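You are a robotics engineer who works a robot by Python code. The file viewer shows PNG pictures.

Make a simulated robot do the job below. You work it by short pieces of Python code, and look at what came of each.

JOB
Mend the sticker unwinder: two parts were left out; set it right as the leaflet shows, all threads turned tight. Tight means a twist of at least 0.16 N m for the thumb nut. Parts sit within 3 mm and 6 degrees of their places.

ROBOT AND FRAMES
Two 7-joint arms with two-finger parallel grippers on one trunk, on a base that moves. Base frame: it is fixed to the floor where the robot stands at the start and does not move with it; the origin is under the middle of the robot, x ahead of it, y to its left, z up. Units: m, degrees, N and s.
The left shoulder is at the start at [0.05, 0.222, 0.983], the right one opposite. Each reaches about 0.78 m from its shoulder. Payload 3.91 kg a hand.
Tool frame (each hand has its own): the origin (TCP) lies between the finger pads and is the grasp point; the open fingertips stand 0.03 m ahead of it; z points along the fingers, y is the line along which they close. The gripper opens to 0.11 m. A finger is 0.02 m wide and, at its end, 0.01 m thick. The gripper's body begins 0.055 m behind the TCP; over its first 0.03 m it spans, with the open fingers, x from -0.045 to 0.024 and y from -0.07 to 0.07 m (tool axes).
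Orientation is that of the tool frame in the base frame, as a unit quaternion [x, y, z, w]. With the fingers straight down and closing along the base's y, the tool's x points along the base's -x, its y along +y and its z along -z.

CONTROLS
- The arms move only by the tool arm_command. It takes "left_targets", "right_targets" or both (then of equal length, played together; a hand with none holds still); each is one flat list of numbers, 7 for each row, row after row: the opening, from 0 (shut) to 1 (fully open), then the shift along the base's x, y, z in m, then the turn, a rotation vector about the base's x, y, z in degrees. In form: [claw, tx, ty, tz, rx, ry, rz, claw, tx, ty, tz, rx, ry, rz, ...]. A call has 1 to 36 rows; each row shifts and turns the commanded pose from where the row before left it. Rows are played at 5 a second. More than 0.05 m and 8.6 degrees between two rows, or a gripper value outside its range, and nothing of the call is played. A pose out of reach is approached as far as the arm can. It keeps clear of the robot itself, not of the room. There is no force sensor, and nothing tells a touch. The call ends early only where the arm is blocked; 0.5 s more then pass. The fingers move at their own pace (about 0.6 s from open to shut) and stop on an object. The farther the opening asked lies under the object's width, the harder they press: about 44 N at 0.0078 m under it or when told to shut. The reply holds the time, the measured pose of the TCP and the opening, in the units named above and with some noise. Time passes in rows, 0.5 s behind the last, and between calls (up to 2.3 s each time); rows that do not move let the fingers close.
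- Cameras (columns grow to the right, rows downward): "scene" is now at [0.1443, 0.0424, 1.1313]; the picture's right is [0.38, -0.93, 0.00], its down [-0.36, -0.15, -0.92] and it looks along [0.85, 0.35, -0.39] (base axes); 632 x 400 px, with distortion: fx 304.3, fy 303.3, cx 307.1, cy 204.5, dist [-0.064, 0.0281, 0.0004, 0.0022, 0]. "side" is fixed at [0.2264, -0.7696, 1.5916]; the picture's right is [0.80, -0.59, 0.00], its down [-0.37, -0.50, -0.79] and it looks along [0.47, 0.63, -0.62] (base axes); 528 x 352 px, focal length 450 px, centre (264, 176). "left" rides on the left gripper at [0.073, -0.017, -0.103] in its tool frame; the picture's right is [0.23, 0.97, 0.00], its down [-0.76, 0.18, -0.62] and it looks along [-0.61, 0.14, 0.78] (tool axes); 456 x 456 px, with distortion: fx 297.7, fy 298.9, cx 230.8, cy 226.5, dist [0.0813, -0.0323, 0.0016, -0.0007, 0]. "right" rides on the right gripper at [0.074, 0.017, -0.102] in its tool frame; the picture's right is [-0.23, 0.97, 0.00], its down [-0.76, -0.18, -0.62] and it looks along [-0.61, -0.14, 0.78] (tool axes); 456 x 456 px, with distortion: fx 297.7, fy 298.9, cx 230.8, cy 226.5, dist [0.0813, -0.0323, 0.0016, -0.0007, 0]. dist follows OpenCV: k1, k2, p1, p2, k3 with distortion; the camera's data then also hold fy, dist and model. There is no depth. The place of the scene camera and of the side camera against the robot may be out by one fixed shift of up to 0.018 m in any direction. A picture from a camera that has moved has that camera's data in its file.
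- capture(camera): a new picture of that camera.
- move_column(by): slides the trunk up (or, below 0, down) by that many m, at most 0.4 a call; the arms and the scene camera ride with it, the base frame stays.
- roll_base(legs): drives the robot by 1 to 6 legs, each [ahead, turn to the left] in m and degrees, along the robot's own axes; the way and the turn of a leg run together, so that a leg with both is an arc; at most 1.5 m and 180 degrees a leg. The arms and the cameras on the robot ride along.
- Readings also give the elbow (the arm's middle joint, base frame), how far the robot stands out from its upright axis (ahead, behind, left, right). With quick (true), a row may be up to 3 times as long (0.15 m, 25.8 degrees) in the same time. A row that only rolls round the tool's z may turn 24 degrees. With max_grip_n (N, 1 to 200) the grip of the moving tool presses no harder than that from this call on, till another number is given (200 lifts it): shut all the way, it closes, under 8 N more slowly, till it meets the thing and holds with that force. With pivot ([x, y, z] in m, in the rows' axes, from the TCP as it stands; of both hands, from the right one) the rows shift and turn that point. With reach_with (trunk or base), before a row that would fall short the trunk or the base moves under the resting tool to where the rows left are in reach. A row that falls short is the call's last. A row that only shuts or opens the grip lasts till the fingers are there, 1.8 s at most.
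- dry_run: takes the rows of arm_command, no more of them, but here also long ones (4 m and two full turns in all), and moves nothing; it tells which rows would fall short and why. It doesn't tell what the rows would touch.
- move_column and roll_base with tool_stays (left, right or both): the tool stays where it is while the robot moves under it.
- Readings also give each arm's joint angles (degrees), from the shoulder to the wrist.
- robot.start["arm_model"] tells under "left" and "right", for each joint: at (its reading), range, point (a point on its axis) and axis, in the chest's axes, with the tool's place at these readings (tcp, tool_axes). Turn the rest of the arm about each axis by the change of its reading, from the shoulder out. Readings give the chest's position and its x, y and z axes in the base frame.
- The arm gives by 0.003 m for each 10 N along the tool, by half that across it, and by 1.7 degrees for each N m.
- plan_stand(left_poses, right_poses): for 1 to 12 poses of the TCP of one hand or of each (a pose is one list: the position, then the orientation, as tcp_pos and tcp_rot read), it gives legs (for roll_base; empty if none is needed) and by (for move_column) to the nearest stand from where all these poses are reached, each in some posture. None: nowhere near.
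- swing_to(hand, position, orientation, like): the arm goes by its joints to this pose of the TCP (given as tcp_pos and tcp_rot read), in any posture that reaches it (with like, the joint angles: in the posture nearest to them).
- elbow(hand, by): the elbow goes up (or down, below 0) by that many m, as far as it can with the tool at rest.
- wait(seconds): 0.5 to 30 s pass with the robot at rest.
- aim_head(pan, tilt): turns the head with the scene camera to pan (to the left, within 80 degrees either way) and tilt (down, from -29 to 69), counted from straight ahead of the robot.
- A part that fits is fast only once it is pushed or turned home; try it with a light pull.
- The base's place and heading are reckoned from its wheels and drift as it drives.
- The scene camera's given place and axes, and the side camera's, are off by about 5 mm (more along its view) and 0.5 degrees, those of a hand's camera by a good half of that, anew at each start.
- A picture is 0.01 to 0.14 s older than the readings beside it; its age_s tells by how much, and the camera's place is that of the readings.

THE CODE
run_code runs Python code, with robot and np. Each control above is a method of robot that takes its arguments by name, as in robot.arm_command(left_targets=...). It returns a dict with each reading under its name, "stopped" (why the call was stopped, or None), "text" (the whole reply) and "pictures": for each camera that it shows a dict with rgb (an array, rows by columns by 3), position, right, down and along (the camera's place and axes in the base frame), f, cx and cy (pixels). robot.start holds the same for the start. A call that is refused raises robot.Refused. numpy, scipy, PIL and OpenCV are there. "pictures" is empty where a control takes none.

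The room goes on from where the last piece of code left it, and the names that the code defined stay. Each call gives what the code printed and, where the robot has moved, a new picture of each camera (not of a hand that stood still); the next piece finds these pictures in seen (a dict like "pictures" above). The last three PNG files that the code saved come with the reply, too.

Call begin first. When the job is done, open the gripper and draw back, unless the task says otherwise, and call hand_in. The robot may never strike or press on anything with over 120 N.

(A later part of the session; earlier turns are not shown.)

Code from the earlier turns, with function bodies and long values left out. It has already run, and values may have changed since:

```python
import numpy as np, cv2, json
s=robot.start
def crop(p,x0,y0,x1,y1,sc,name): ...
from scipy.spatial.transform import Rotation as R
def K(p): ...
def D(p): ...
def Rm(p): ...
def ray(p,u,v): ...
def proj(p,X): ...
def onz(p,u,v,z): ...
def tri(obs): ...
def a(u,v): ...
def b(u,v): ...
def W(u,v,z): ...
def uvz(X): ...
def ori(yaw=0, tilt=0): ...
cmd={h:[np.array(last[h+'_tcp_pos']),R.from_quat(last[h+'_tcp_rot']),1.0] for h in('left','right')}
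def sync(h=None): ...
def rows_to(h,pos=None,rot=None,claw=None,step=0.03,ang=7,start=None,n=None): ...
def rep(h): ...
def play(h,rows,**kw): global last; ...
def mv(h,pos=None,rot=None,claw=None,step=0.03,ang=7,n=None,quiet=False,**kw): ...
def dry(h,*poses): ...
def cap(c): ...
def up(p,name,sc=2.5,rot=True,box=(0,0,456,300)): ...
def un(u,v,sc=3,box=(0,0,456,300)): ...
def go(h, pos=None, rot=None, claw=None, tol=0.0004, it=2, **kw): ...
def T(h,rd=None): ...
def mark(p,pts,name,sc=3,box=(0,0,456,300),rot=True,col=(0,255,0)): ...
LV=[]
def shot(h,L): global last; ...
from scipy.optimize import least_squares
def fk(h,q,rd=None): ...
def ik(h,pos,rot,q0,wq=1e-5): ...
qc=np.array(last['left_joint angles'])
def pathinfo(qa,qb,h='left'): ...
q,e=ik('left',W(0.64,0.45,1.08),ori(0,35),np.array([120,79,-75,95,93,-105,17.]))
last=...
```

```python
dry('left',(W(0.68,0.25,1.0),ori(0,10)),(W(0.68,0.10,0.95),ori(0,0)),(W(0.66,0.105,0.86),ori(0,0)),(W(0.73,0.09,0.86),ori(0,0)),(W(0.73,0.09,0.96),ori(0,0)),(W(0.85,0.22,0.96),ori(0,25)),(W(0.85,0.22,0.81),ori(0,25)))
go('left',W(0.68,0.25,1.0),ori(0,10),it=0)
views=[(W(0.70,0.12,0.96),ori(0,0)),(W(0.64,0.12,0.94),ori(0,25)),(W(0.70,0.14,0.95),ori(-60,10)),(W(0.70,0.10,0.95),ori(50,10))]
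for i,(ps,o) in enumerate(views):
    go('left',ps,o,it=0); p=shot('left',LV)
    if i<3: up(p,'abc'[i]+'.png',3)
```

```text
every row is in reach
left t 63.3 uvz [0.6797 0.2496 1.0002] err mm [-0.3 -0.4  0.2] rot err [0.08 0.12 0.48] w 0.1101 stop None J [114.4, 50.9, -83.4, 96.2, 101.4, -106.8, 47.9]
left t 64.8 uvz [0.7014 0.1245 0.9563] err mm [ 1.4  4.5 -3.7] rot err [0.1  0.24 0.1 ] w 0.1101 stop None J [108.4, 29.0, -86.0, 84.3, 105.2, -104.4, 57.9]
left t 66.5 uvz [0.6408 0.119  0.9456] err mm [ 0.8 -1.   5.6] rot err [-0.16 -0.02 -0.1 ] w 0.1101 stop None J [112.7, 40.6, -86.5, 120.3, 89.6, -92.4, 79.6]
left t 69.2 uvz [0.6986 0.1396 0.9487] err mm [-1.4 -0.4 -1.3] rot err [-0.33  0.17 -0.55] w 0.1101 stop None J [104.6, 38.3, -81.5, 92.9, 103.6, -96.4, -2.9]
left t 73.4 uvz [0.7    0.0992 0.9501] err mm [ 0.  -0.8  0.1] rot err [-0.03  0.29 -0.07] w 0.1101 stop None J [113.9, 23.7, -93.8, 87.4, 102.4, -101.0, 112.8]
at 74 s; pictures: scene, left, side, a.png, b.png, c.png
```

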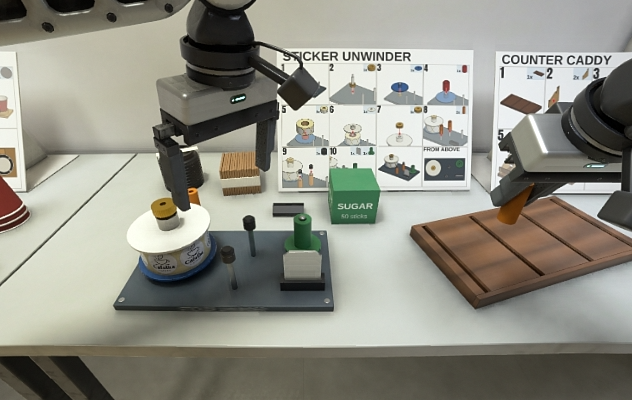

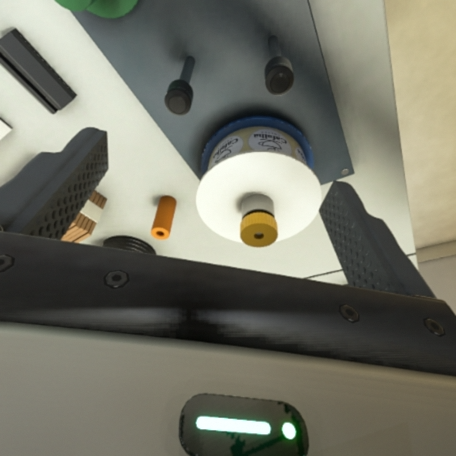

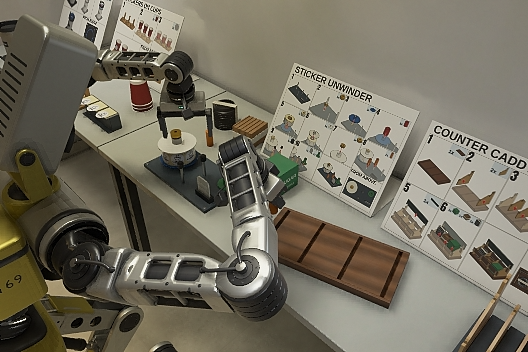

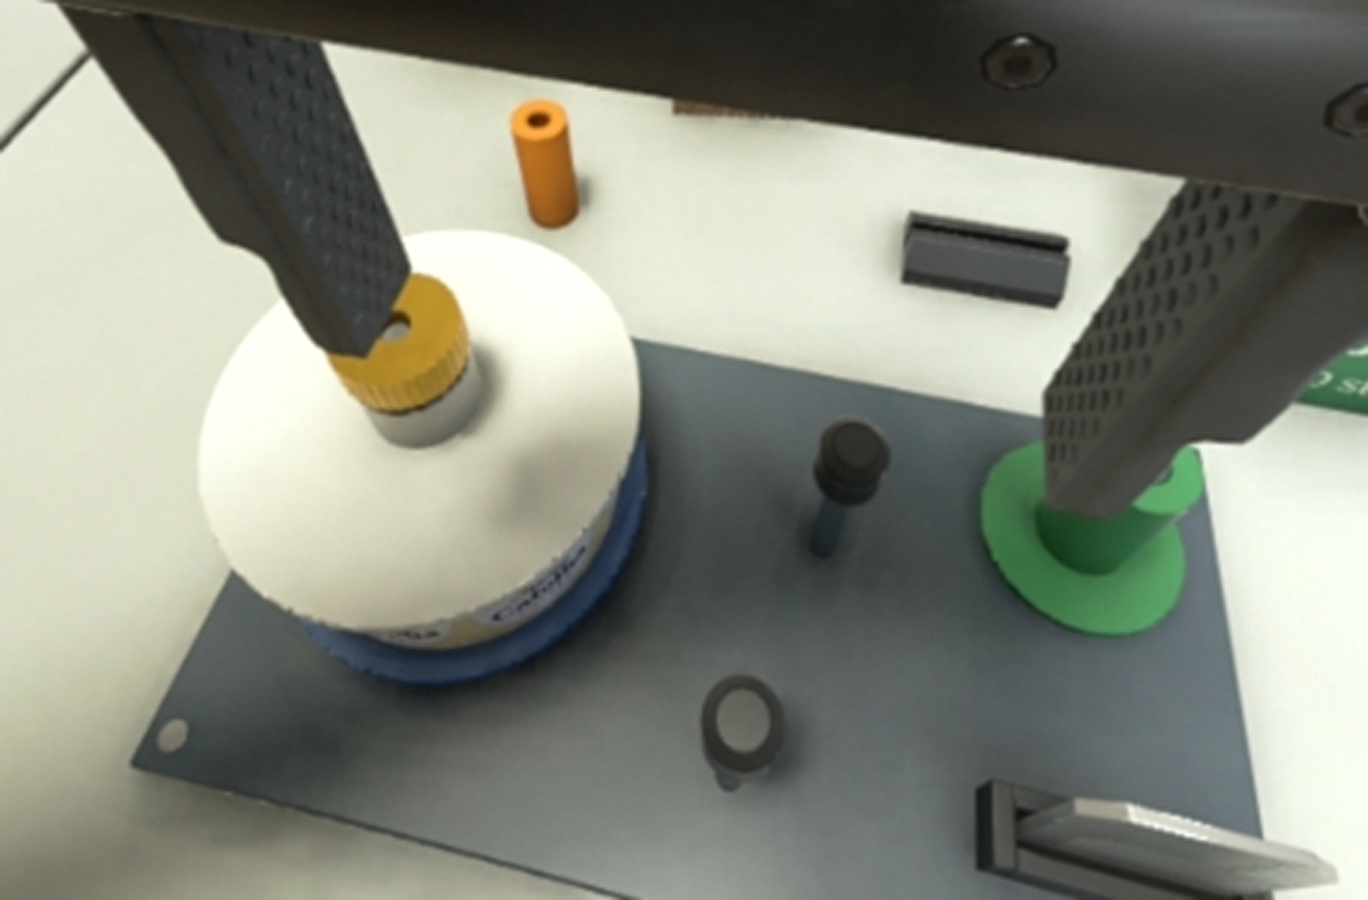

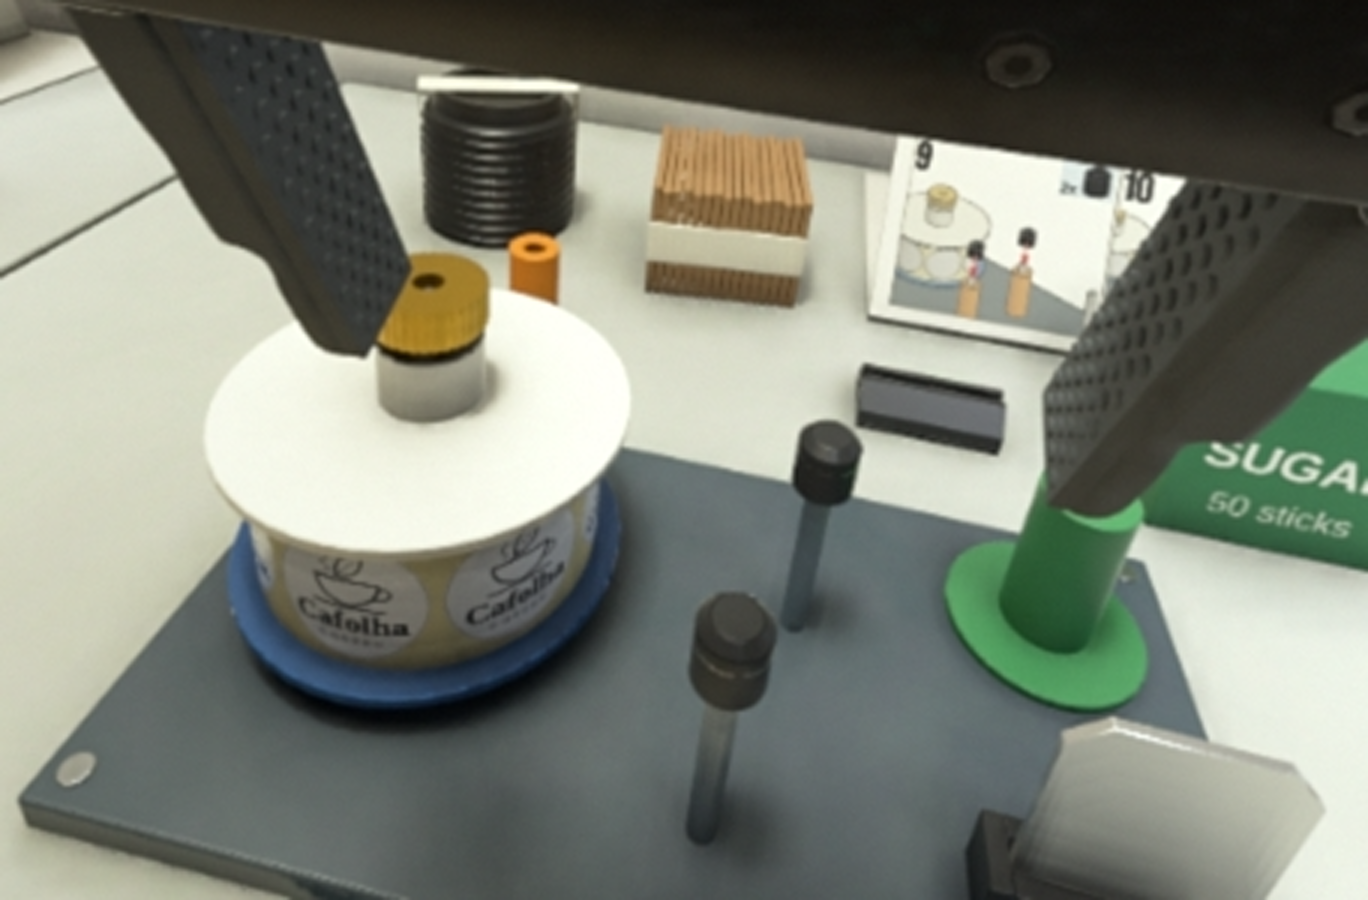

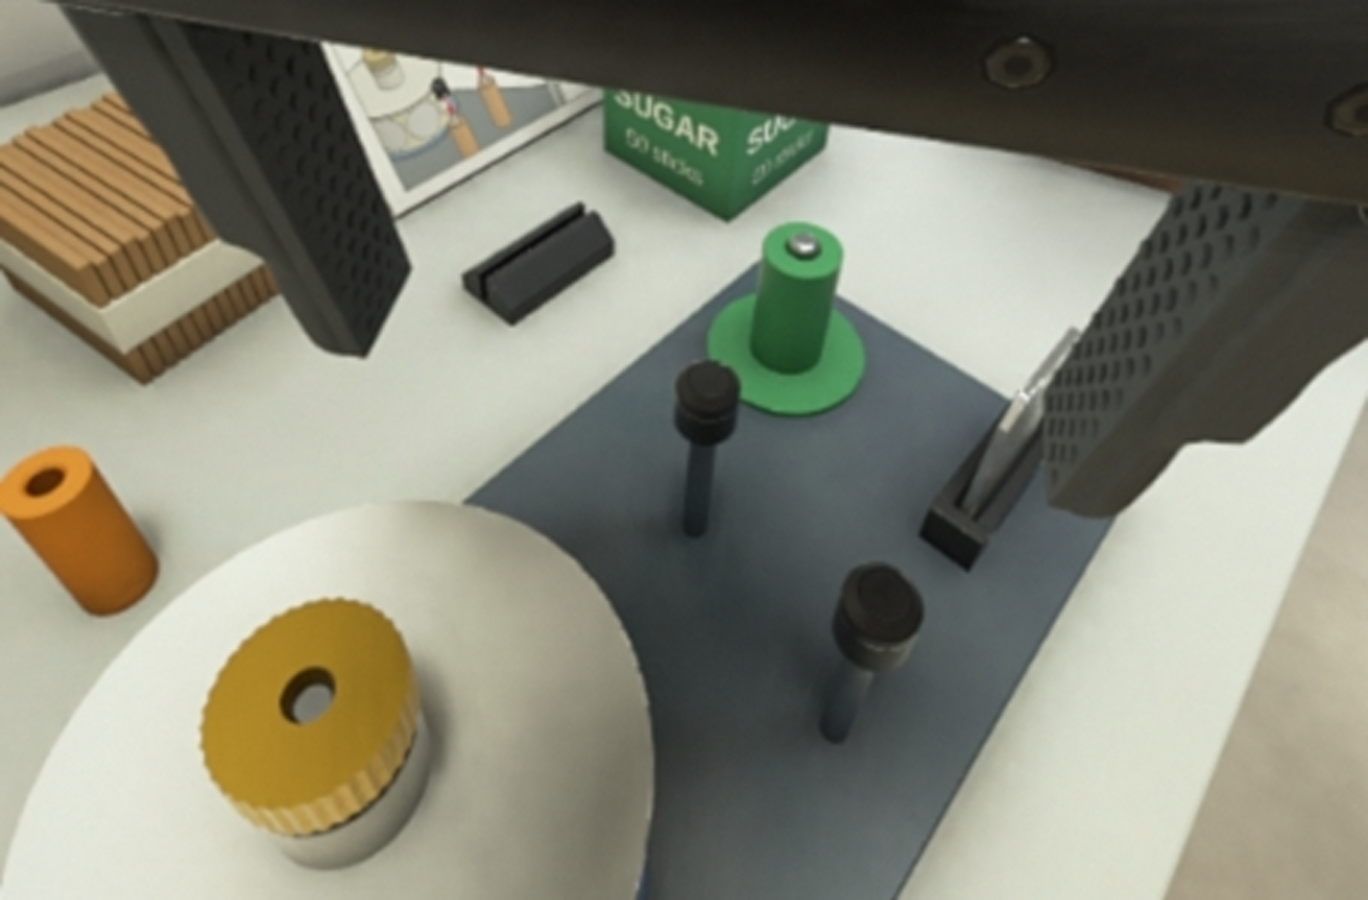

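```python
up(LV[4],'a.png',3)
obs={'cap1':{0:(781,563),1:(743,718),2:(735,617),3:(879,598)},
'cap2':{0:(871,357),1:(856,448),2:(830,437),3:(708,383)},
'nut':{0:(485,245),2:(428,281),3:(308,696)},
'rol':{1:(539,120),2:(534,247),3:(44,482)},
'scrNL':{0:(286,603),1:(172,735),2:(76,768)},
}
for n,o in obs.items():
    X,e=tri([(LV[i],*un(*uv)) for i,uv in o.items()]);print(n,uvz(X),e)
for p in LV:
    tp,tr=p['T'];print(tr.inv().apply(p['position']-tp).round(4),(tr.inv().as_matrix()@Rm(p).T).T.round(4).ravel())
```

```text
cap1 [0.6674 0.1011 0.8419] [0.0014, 0.0016, 0.0025, 0.0034]
cap2 [0.7331 0.0835 0.842 ] [0.0009, 0.0016, 0.0023, 0.0029]
nut [0.7244 0.1994 0.8728] [0.0015, 0.0022, 0.0031]
rol [0.8576 0.2147 0.8092] [0.0017, 0.0026, 0.0033]
scrNL [0.642  0.2496 0.7744] [0.0005, 0.0005, 0.0004]
[ 0.0729 -0.0171 -0.1011] [ 0.2263  0.974  -0.002  -0.7628  0.176  -0.6223 -0.6057  0.1424  0.7828]
[ 0.0739 -0.0197 -0.1026] [ 2.273e-01  9.738e-01 -7.000e-04 -7.606e-01  1.770e-01 -6.247e-01
 -6.082e-01  1.425e-01  7.810e-01]
[ 0.0731 -0.0164 -0.1022] [ 0.2257  0.9741  0.0014 -0.7632  0.1777 -0.6213 -0.6055  0.1391  0.7837]
[ 0.074  -0.0149 -0.1016] [ 2.246e-01  9.744e-01  9.000e-04 -7.608e-01  1.759e-01 -6.247e-01
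 -6.089e-01  1.397e-01  7.808e-01]
[ 0.074  -0.016  -0.1023] [ 2.298e-01  9.733e-01  3.000e-04 -7.593e-01  1.795e-01 -6.254e-01
 -6.087e-01  1.436e-01  7.803e-01]
at 74 s; pictures: a.png
```

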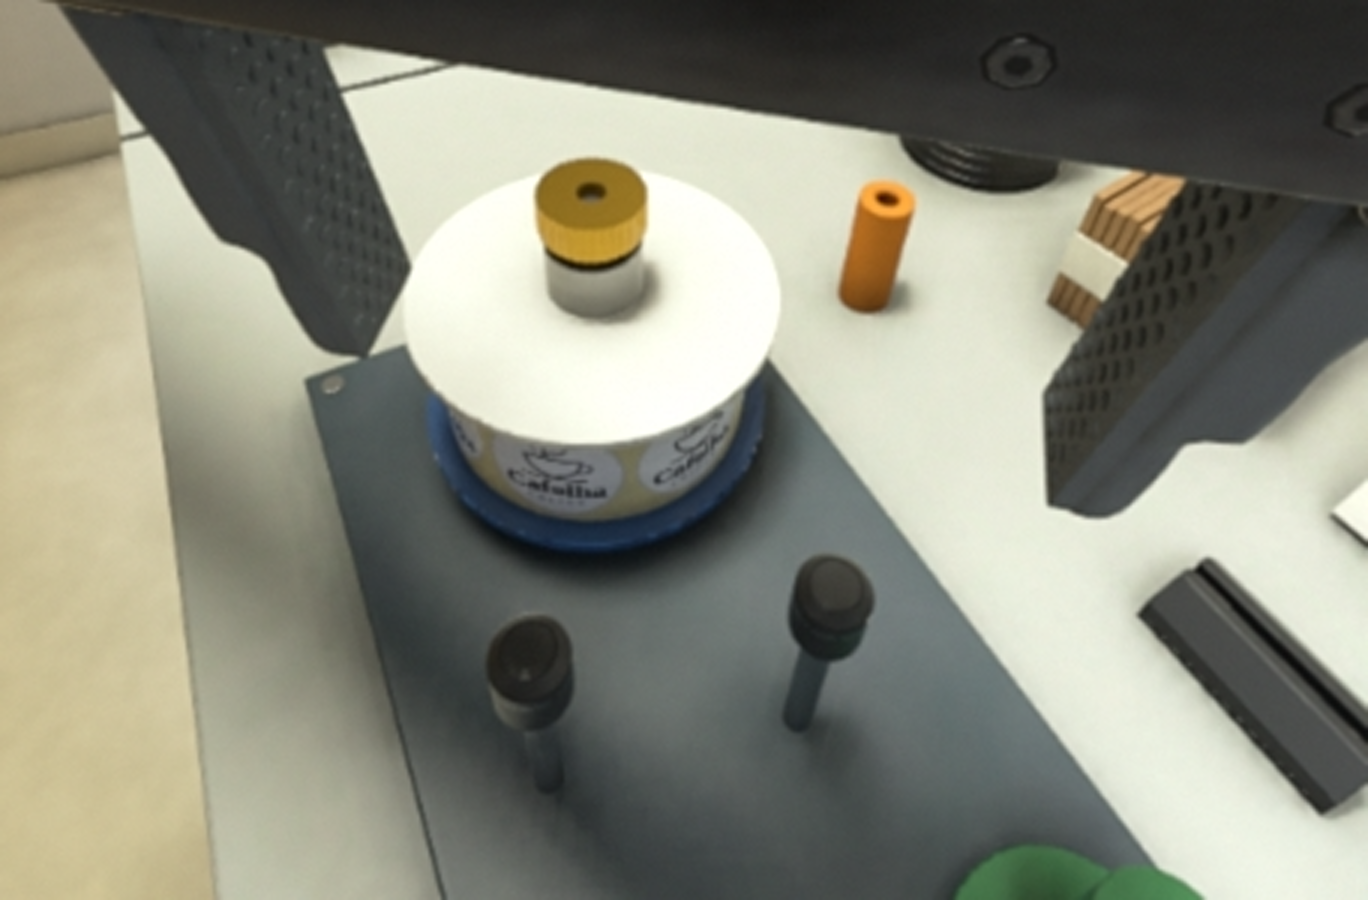

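```python
obs['cap1'][4]=(528,650);obs['cap2'][4]=(833,584);obs['nut'][4]=(590,190);obs['rol'][4]=(887,199);obs['scrNL'][4]=(332,384)
obs['blk']={0:(1047,260),1:(1059,306),2:(999,452),4:(1327,813)}
del obs['blk'][4]
obs['plNL']={0:(251,626),1:(131,765),2:(19,800),4:(305,380)}
camT={'left':(np.array([0.073,-0.017,-0.103]),None),'right':(np.array([0.074,0.017,-0.102]),None)}
for h in camT:
    p=s['pictures'][h];tp,tr=T(h,s); camT[h]=(tr.inv().apply(p['position']-tp),R.from_matrix(tr.inv().as_matrix()@Rm(p).T))
def corr(p,x,mode='cam',h='left'):
    if mode=='cam': c=np.array(p['position']);Rc=R.from_matrix(Rm(p).T)
    else: tp,tr=p['T'];c=tp+tr.apply(camT[h][0]);Rc=tr*camT[h][1]
    q=dict(p);q['position']=c+Rc.apply(x[:3]);M=(Rc*R.from_rotvec(x[3:6])).as_matrix().T
    q['right'],q['down'],q['along']=M
    return q
def ba(V_,obs,mode,h='left'):
    names=list(obs);X0=np.concatenate([tri([(V_[i],*un(*uv)) for i,uv in obs[n].items()])[0] for n in names])
    def f(x):
        cs={i:corr(V_[i],x,mode,h) for i in range(len(V_))};r=[]
        for k,n in enumerate(names):
            for i,uv in obs[n].items(): r+=list(proj(cs[i],x[6+3*k:9+3*k])[0]-np.array(un(*uv)))
        return np.r_[r,x[:3]/0.003*0.5,x[3:6]/0.006*0.5]
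    so=least_squares(f,np.r_[np.zeros(6),X0],x_scale=0.001)
    print(mode,'rms px',np.sqrt(np.mean(so.fun[:-6]**2)).round(2),'t mm',(so.x[:3]*1000).round(1),'r deg',np.degrees(so.x[3:6]).round(2))
    P={n:so.x[6+3*k:9+3*k] for k,n in enumerate(names)}
    for n in names: print('  ',n,uvz(P[n]))
    return so.x[:6],P
xa,Pa=ba(LV,obs,'cam');xb,Pb=ba(LV,obs,'tcp')
```

```text
cam rms px 0.86 t mm [ 1.2  3.9 -1.7] r deg [-0.01  0.89 -0.67]
   cap1 [0.6687 0.1048 0.8473]
   cap2 [0.734  0.0888 0.848 ]
   nut [0.7235 0.2036 0.8782]
   rol [0.8546 0.2211 0.8155]
   scrNL [0.641  0.2557 0.774 ]
   blk [0.8508 0.012  0.7666]
   plNL [0.6325 0.2636 0.7717]
tcp rms px 0.51 t mm [ 2.1  2.4 -3.1] r deg [-0.11  0.59 -0.41]
   cap1 [0.6686 0.1059 0.8481]
   cap2 [0.7339 0.0894 0.8485]
   nut [0.7235 0.2033 0.8793]
   rol [0.8544 0.2204 0.8166]
   scrNL [0.6424 0.2581 0.7735]
   blk [0.8506 0.0127 0.7672]
   plNL [0.6338 0.2662 0.7711]
at 74 s; pictures: none, as the robot has not moved
```

```python
go('left',W(0.68,0.106,0.93),ori(0,0),it=0)
chest=[]
def est(h,rd,p=None):
    tp,tr=T(h,rd)
    fp,fr,_=fk(h,rd[h+'_joint angles'],CH)
    return tp,tr,fp,fr
CH={'chest axes':R.from_euler('z',7.7,degrees=True).as_matrix().T,'chest position':[0.229,0.0297,0.983]}
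def test(tag):
    r=robot.capture(camera='left');p=r['pictures']['left']
    tp,tr,fp,fr=est('left',r)
    Rc=R.from_matrix(Rm(p).T);cr=Rc*camT['left'][1].inv();cp=p['position']-cr.apply(camT['left'][0])
    c=cmd['left']
    f=lambda a:uvz((a-c[0])*1000).round(1)
    g=lambda a:(a*c[1].inv()).as_rotvec(degrees=True).round(2)
    print(tag,'tcp',f(tp),g(tr),'cam',f(cp),g(cr),'fk',f(fp),g(fr),r['chest position'],r['robot x, y, heading'])
test('a');robot.wait(seconds=1);test('w')
for i in range(3):
    mv('left',n=1,quiet=True);test('0')
for d in [(0.001,0,0),(0.001,0,0),(0,0.001,0),(0,0.001,0),(-0.002,-0.002,0),(0,0,0.02),(0,0,-0.02),(0.03,0,0),(-0.03,0,0)]:
    mv('left',cmd['left'][0]+W(*d),quiet=True);test(str(d))
robot.wait(seconds=1);test('w')
```

```text
left t 75.9 uvz [0.6781 0.1066 0.9291] err mm [-1.9  0.6 -0.9] rot err [ 0.04 -0.57  0.21] w 0.1101 stop None J [107.0, 30.1, -87.5, 92.7, 105.0, -99.9, 64.4]
Traceback (most recent call last):
  File "code24", line 17, in <module>
    test('a');robot.wait(seconds=1);test('w')
    ~~~~^^^^^
  File "code24", line 11, in test
    tp,tr,fp,fr=est('left',r)
                ~~~^^^^^^^^^^
  File "code24", line 5, in est
    tp,tr=T(h,rd)
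          ~^^^^^^
  File "code13", line 5, in T
    return np.array(rd[h+'_tcp_pos']),R.from_quat(rd[h+'_tcp_rot'])
                    ~~^^^^^^^^^^^^^^
KeyError: 'left_tcp_pos'
at 76 s; pictures: scene, left, side
```

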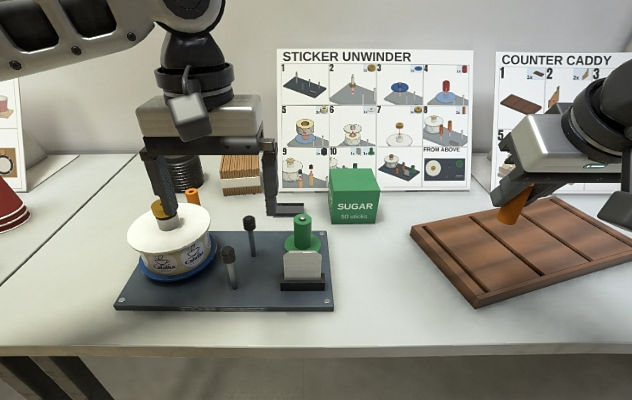

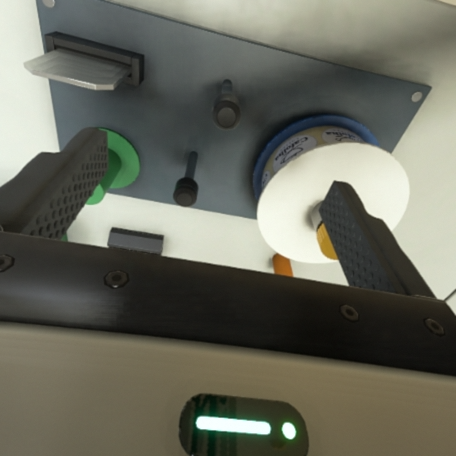

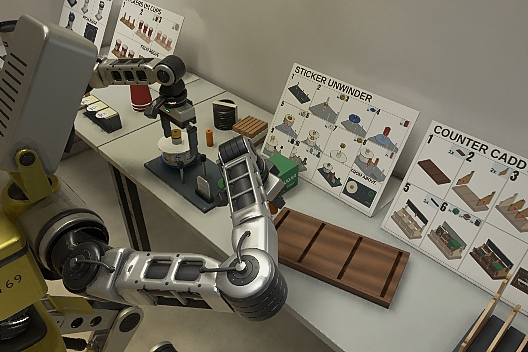

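```python
TP=[]
def test(tag):
    r=last;p=cap('left');TP.append(p)
    tp,tr,fp,fr=est('left',r)
    Rc=R.from_matrix(Rm(p).T);cr=Rc*camT['left'][1].inv();cp=p['position']-cr.apply(camT['left'][0])
    c=cmd['left']
    f=lambda a:uvz((a-c[0])*1000).round(1)
    g=lambda a:(a*c[1].inv()).as_rotvec(degrees=True).round(2)
    g0=lambda p:cv2.cvtColor(np.asarray(p['rgb'],np.uint8),cv2.COLOR_RGB2GRAY).astype(np.float32)
    m=cv2.matchTemplate(g0(p)[20:260,110:330],g0(TP[0])[70:210,170:250],cv2.TM_CCOEFF_NORMED);y,x=np.unravel_index(m.argmax(),m.shape)
    try: dx=x-60+(m[y,x-1]-m[y,x+1])/(2*(m[y,x-1]-2*m[y,x]+m[y,x+1]));dy=y-50+(m[y-1,x]-m[y+1,x])/(2*(m[y-1,x]-2*m[y,x]+m[y+1,x]))
    except IndexError: dx=dy=99
    print(tag,'tcp',f(tp),g(tr),'cam',f(cp),g(cr),'fk',f(fp),g(fr),r['chest position'],'px %.2f %.2f'%(dx,dy))
test('a');last=robot.wait(seconds=1);test('w')
for i in range(3):
    mv('left',n=1,quiet=True);test('0')
for d in [(0.001,0,0),(0.001,0,0),(0,0.001,0),(0,0.001,0),(-0.002,-0.002,0),(0,0,0.02),(0,0,-0.02),(0.03,0,0),(-0.03,0,0)]:
    mv('left',cmd['left'][0]+W(*d),quiet=True);test(str(d))
last=robot.wait(seconds=1);test('w')
```

```text
a tcp [-1.9  0.6 -0.9] [ 0.04 -0.57  0.21] cam [-3.1 -0.1 -0.6] [ 0.14 -0.55  0.18] fk [-2.1  0.6 -2.1] [ 0.02 -0.46  0.18] [0.228, 0.0292, 0.9833] px -0.01 0.00
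w tcp [-1.5  0.5 -0.9] [ 0.15 -0.45  0.32] cam [-4.4 -1.3 -1.1] [ 0.13 -0.4   0.32] fk [-1.7  0.8 -2.4] [ 0.14 -0.34  0.4 ] [0.228, 0.0292, 0.9833] px -0.05 -0.10
0 tcp [-1.5  0.5 -0.9] [ 0.15 -0.45  0.32] cam [-4.4 -1.3 -1.1] [ 0.13 -0.4   0.32] fk [-1.8  0.2 -2.5] [ 0.17 -0.34  0.3 ] [0.228, 0.0292, 0.9833] px -0.03 -0.11
0 tcp [-1.5  0.5 -0.9] [ 0.15 -0.45  0.32] cam [-4.4 -1.3 -1.1] [ 0.13 -0.41  0.32] fk [-1.8  0.2 -2.5] [ 0.17 -0.34  0.3 ] [0.228, 0.0292, 0.9833] px -0.03 -0.12
0 tcp [-1.5  0.5 -0.9] [ 0.15 -0.45  0.32] cam [-4.4 -1.3 -1.1] [ 0.13 -0.4   0.32] fk [-1.7  0.8 -2.4] [ 0.14 -0.34  0.4 ] [0.228, 0.0292, 0.9833] px -0.04 -0.13
(0.001, 0, 0) tcp [-0.5  0.1 -1.6] [ 0.15 -0.45  0.32] cam [-3.5 -0.2 -0.7] [ 0.19 -0.43  0.31] fk [-1.6  0.7 -2.1] [ 0.08 -0.34  0.39] [0.228, 0.0292, 0.9833] px 0.04 -1.23
(0.001, 0, 0) tcp [-1.9  0.6 -0.7] [ 0.13 -0.22  0.32] cam [-3.5 -0.4  1. ] [ 0.18 -0.35  0.29] fk [-2.1  0.5 -1.8] [ 0.21 -0.22  0.28] [0.228, 0.0292, 0.9833] px 0.17 -2.35
(0, 0.001, 0) tcp [-2.9 -0.4 -1.4] [ 0.14 -0.34  0.21] cam [-3.7 -1.1 -0.1] [ 0.17 -0.57  0.36] fk [-1.7  0.5 -0.5] [ 0.09 -0.39  0.35] [0.228, 0.0292, 0.9833] px -0.88 -2.86
(0, 0.001, 0) tcp [-2.6 -0.7 -1.7] [ 0.14 -0.34  0.32] cam [-3.5  0.1 -1.1] [-0.01 -0.44  0.47] fk [-1.7  0.5 -1.9] [ 0.13 -0.37  0.39] [0.228, 0.0292, 0.9833] px -2.30 -2.62
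(-0.002, -0.002, 0) tcp [-1.6 -0.7 -1.1] [ 0.13 -0.22  0.32] cam [-2.2 -0.8 -0.5] [ 0.16 -0.44  0.32] fk [-0.7  0.5 -1.5] [ 0.17 -0.29  0.36] [0.228, 0.0291, 0.9833] px 0.12 -1.67
(0, 0, 0.02) tcp [ 1.4  1.9 -0.2] [ 0.25 -0.33  0.1 ] cam [-0.1  0.3  0.5] [ 0.18 -0.39  0.28] fk [0.9 1.3 0.2] [ 0.14 -0.4   0.37] [0.228, 0.0292, 0.9833] px 0.86 -13.56
(0, 0, -0.02) tcp [-0.2 -0.  -1.6] [ 0.14 -0.34  0.32] cam [-1.9 -0.1 -1.1] [ 0.09 -0.46  0.24] fk [-0.1  0.9 -1.1] [ 0.17 -0.27  0.34] [0.2287, 0.0304, 0.9829] px -0.13 -1.70
(0.03, 0, 0) tcp [-0.1  1.5 -1.2] [ 0.13 -0.22  0.32] cam [-2.2  0.7 -1.5] [ 0.12 -0.28  0.39] fk [-0.4  1.6 -1.5] [ 0.1  -0.16  0.34] [0.2286, 0.0304, 0.9829] px 70.61 -11.14
(-0.03, 0, 0) tcp [ 0.1  0.5 -2.6] [ 0.15 -0.45  0.21] cam [-3.6 -0.5 -2.8] [ 0.08 -0.61  0.34] fk [-0.6  1.5 -1.9] [ 0.1  -0.54  0.34] [0.2288, 0.0304, 0.9829] px -1.86 -1.78
w tcp [ 0.3  0.4 -2.7] [ 0.14 -0.34  0.21] cam [-1.2  0.2 -1.2] [ 0.14 -0.45  0.37] fk [-0.4  1.4 -1.7] [ 0.09 -0.4   0.32] [0.2287, 0.0304, 0.9829] px -1.38 -1.15
at 84 s; pictures: scene, side
```

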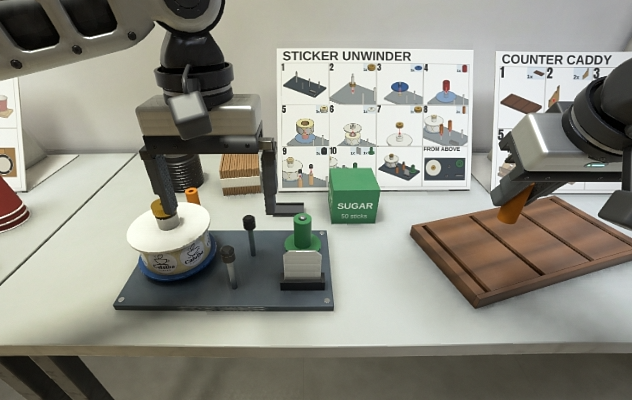

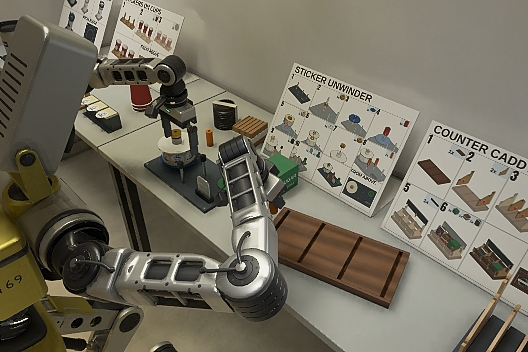

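```python
XL=xb.copy()
def camtool(h,x):
    # a picture-like dict of the camera in the tool frame
    p=dict(s['pictures'][h]);p['T']=(np.zeros(3),R.identity());return corr(p,x,'tcp',h)
CL=camtool('left',XL)
for uv in [(409,268),(366,356),(1044,395),(1050,503)]: print(onz(CL,*un(*uv),0.03).round(4))
C1=Pb['cap1'].copy();C2=Pb['cap2'].copy()
mv('left',C2+W(0,0,0.07),claw=0.3,step=0.02)
mv('left',C2+W(0,0,0.04),claw=0.3,step=0.01)
p=shot('left',LV);rep('left')
box=(140,80,320,260)
mark(corr(p,XL,'tcp'),[C2,C2-[0,0,0.018],C2-[0,0,0.077]],'a.png',6,box)
```

```text
[-0.0106  0.0579  0.03  ]
[0.0083 0.0572 0.03  ]
[-0.0118 -0.056   0.03  ]
[ 0.0068 -0.0565  0.03  ]
left t 85.2 uvz [0.7344 0.0895 0.9189] err mm [0.5 0.1 0.4] rot err [ 0.12 -0.11  0.32] w 0.0326 stop None J [105.7, 21.2, -90.3, 75.2, 102.8, -98.9, 55.2]
left t 86.1 uvz [0.7332 0.0884 0.8894] err mm [-0.8 -1.1  0.9] rot err [ 0.13 -0.22  0.45] w 0.0326 stop None J [102.8, 22.3, -91.1, 77.9, 100.6, -96.0, 56.4]
left t 86.6 uvz [0.7331 0.0885 0.8896] err mm [-0.9 -1.   1.1] rot err [ 0.13 -0.22  0.32] w 0.0326 stop None J [102.8, 22.3, -91.1, 77.9, 100.6, -96.0, 56.4]
at 87 s; pictures: scene, left, side, a.png
```

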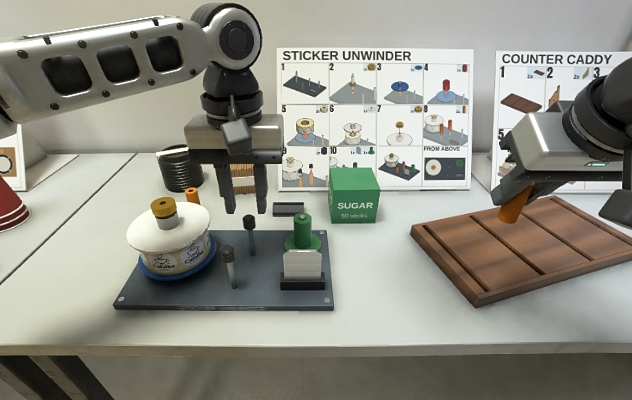

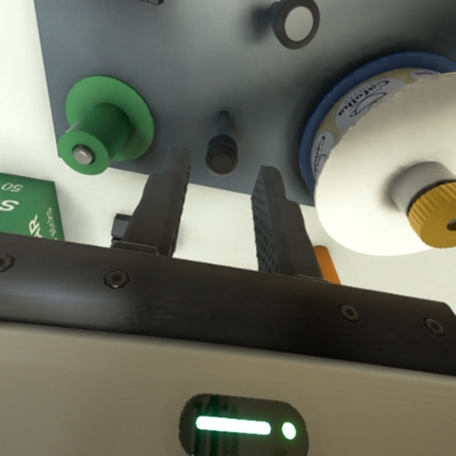

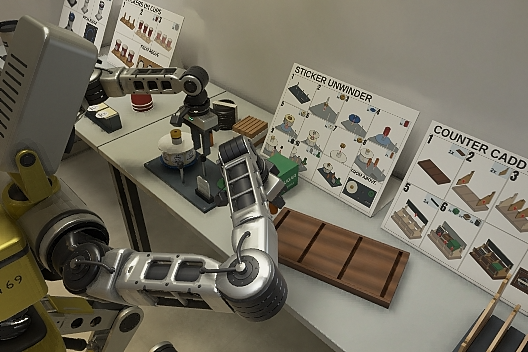

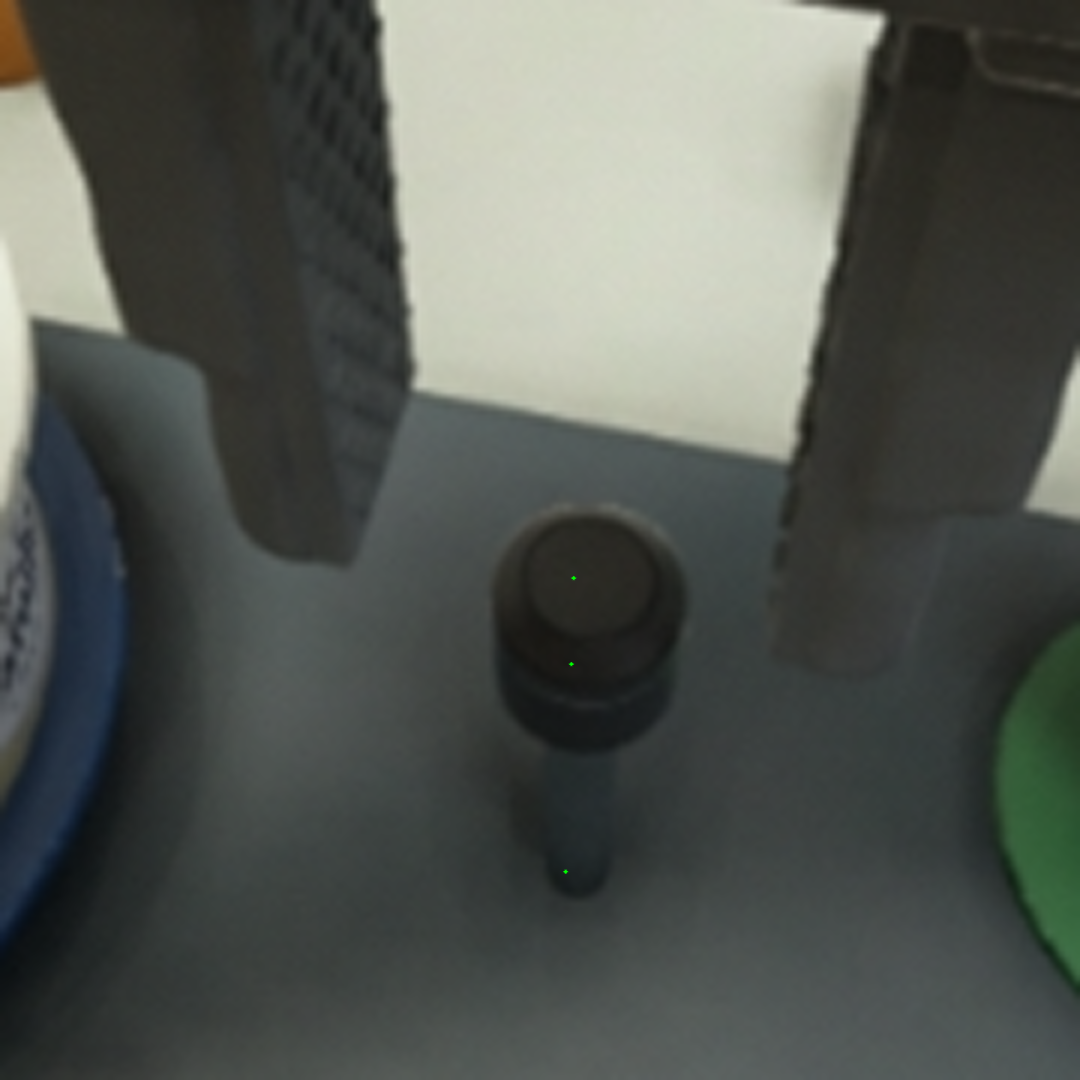

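```python
O={n:{i:un(*uv) for i,uv in o.items()} for n,o in obs.items()}
O['cap2'][5]=un(591,574,6,box)
O['cap1'][5]=(298.3,23.5)
O['spool']={3:un(803,245),5:(82.5,154.5)}
tipsL=[(un(409,268),-1,1,0.1101),(un(366,356),1,1,0.1101),(un(1044,395),-1,-1,0.1101),(un(1050,503),1,-1,0.1101),(un(413,385,6,box),-1,1,0.0326),(un(348,566,6,box),1,1,0.0326),(un(772,658,6,box),1,-1,0.0326)]
def ba2(V_,O,tips,h,x0=None,verbose=True):
    names=list(O);nv=len(V_);X0=np.concatenate([tri([(V_[i],*uv) for i,uv in O[n].items()])[0] for n in names])
    def poses(x):
        out=[]
        for i,p in enumerate(V_):
            d=x[8+6*i:14+6*i];q=dict(p);q['T']=(p['T'][0]+d[:3],R.from_rotvec(d[3:])*p['T'][1]);out.append(q)
        return out
    def f(x):
        ps=poses(x);cs=[corr(q,x,'tcp',h) for q in ps];r=[];o=8+6*nv
        for k,n in enumerate(names):
            for i,uv in O[n].items(): r+=list((proj(cs[i],x[o+3*k:o+3+3*k])[0]-np.array(uv))/0.5)
        c=camtool(h,x)
        for uv,sx,sy,w in tips: r+=list((proj(c,[sx*(0.0095+x[6]),sy*(w/2+x[7]),0.03])[0]-np.array(uv))/0.6)
        for i,p in enumerate(V_):
            d=x[8+6*i:14+6*i];r+=list(d[:3]/0.0007)+list(d[3:]/np.radians(0.1))
            c0=corr(ps[i],np.zeros(6),'tcp',h)
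            r+=list((c0['position']-p['position'])/0.001)+list(R.from_matrix(Rm(c0).T@Rm(p)).as_rotvec()/np.radians(0.12))
        return np.r_[r,x[:3]/0.003,x[3:6]/0.006,x[6:8]/0.001]
    so=least_squares(f,np.r_[np.zeros(8+6*nv),X0],x_scale=0.001);x=so.x;o=8+6*nv
    P={n:x[o+3*k:o+3+3*k] for k,n in enumerate(names)}
    if verbose:
        print('rms',np.sqrt(np.mean(so.fun**2)).round(2),'t mm',(x[:3]*1000).round(1),'r deg',np.degrees(x[3:6]).round(2),'tip',(x[6:8]*1000).round(1))
        for n in names: print('  ',n,uvz(P[n]))
    return x[:6],P,poses(x)
XL,PL,LVp=ba2(LV,O,tipsL,'left')
CL=camtool('left',XL)
tp,tr=LVp[5]['T'];print('cap2 in tool',tr.inv().apply(PL['cap2']-tp).round(4),uvz(tp))
for uv,*_ in tipsL: print(onz(CL,*uv,0.03).round(4))
```

```text
rms 0.72 t mm [ 3.3  0.6 -1.5] r deg [-0.15 -0.03  0.11] tip [-0.3  0.9]
   cap1 [0.6677 0.1053 0.846 ]
   cap2 [0.7333 0.0879 0.8463]
   nut [0.7245 0.2023 0.8768]
   rol [0.8552 0.2171 0.8148]
   scrNL [0.6437 0.2571 0.7721]
   blk [0.8505 0.0087 0.7632]
   plNL [0.6353 0.2652 0.7698]
   spool [0.7549 0.011  0.8312]
cap2 in tool [ 0.0001 -0.0009  0.0423] [0.7332 0.0887 0.8886]
[-0.0096  0.0562  0.03  ]
[0.009  0.0558 0.03  ]
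[-0.0094 -0.0558  0.03  ]
[ 0.0089 -0.056   0.03  ]
[-0.0087  0.0171  0.03  ]
[0.0093 0.0176 0.03  ]
[ 0.0094 -0.0174  0.03  ]
at 87 s; pictures: none, as the robot has not moved
```

```python
def dm(h,du=0,dv=0,dz=0,**kw): return mv(h,cmd[h][0]+W(du,dv,dz)*0.001,**kw)
def circ(c,r,ax=(0,0,1),n=24):
    ax=np.array(ax,float);ax/=np.linalg.norm(ax);e1=np.cross(ax,[0.3,1,0.1]);e1/=np.linalg.norm(e1);e2=np.cross(ax,e1)
    return [np.array(c)+r*(np.cos(t)*e1+np.sin(t)*e2) for t in np.linspace(0,2*np.pi,n,endpoint=False)]
def bright(p,g=0.6):
    q=dict(p);q['rgb']=(255*(np.asarray(p['rgb'])/255.)**g).astype(np.uint8);return q
def withcam(C,p): q=dict(C);q['rgb']=p['rgb'];return q
dm('left',0,-0.9,-27,step=0.008)
p=shot('left',LV)
mark(bright(withcam(CL,p)),circ([0,0,0.0153],0.006)+circ([0,0,0.0353],0.009)+circ([0,0,0.0153+0.076],0.004,n=10),'a.png',6,box)
ps=cap('scene');crop(bright(ps),200,170,300,300,8,'b.png')
```

```text
left t 87.9 uvz [0.7336 0.0877 0.8599] err mm [-0.4 -0.8 -1.6] rot err [ 0.13 -0.22  0.32] w 0.0326 stop None J [99.9, 22.7, -92.0, 79.7, 98.4, -93.3, 57.4]
at 88 s; pictures: scene, left, side, a.png, b.png
```

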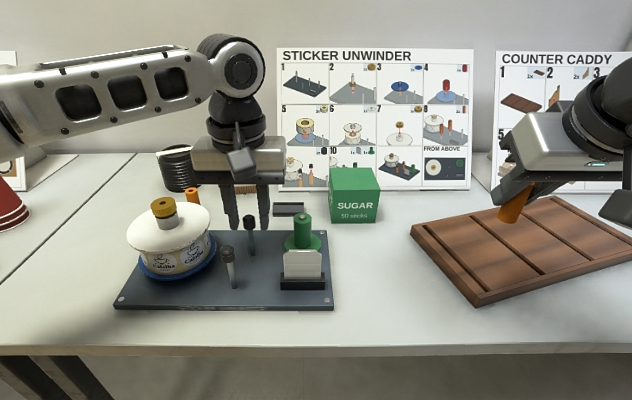

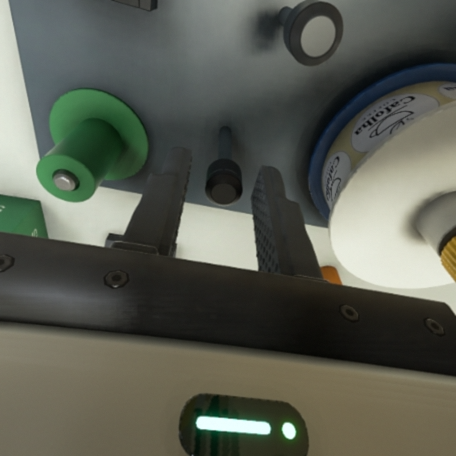

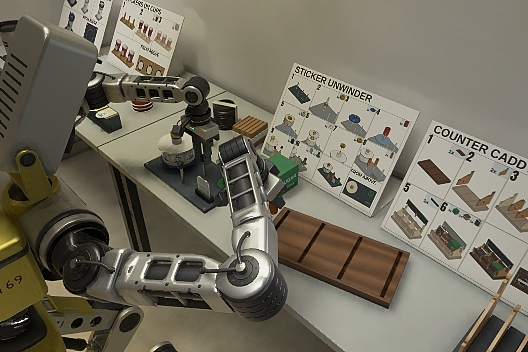

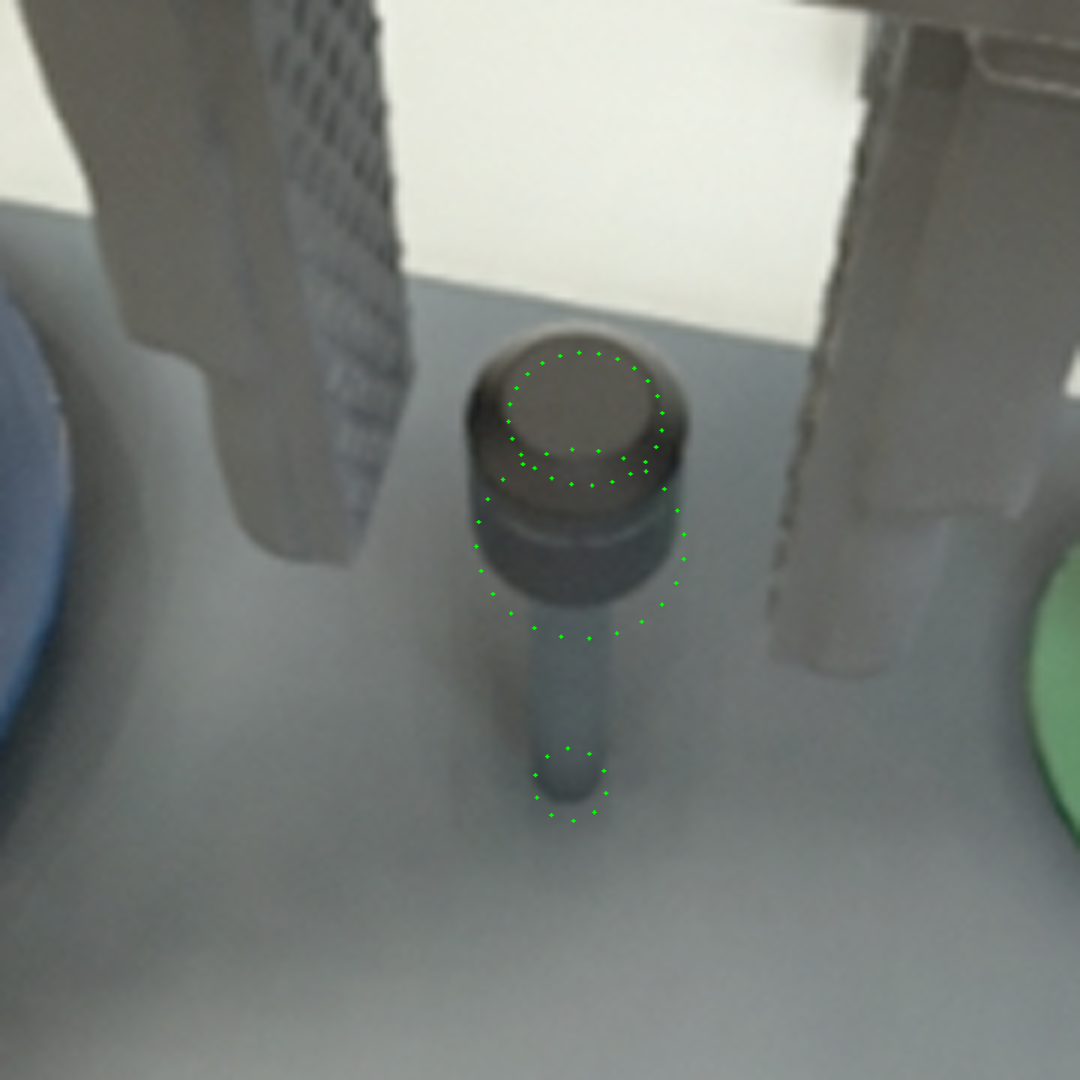

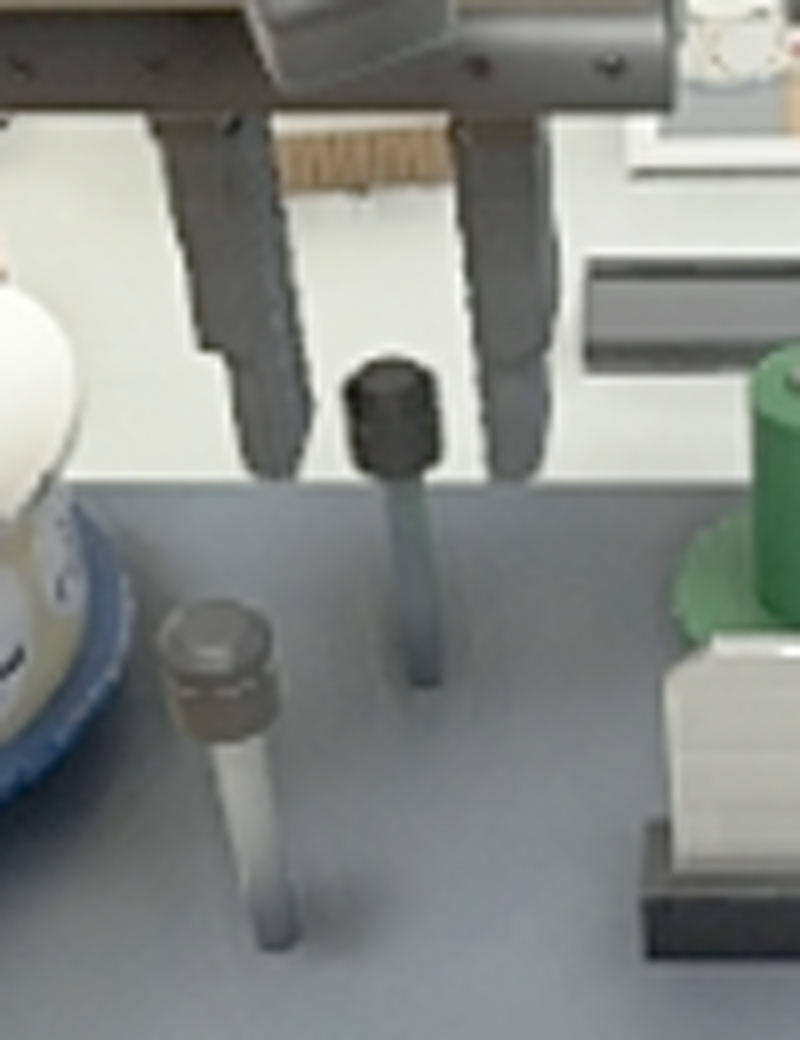

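```python
dm('left',0.3,0.5,3,claw=0.22)
p=shot('left',LV);pre2=p
mark(bright(withcam(CL,p)),circ([0,0,0.0153],0.006)+circ([0,0,0.0333],0.0085)+circ([0,0,0.0153+0.076],0.004,n=10),'a.png',6,box)
ps0=cap('scene');crop(bright(ps0),200,170,300,300,8,'b.png')
```

```text
left t 89.0 uvz [0.7327 0.0874 0.8633] err mm [-1.5 -1.6 -1.2] rot err [ 0.13 -0.22  0.32] w 0.0236 stop None J [100.2, 22.8, -91.8, 79.5, 98.6, -93.7, 57.2]
at 90 s; pictures: scene, left, side, a.png, b.png
```

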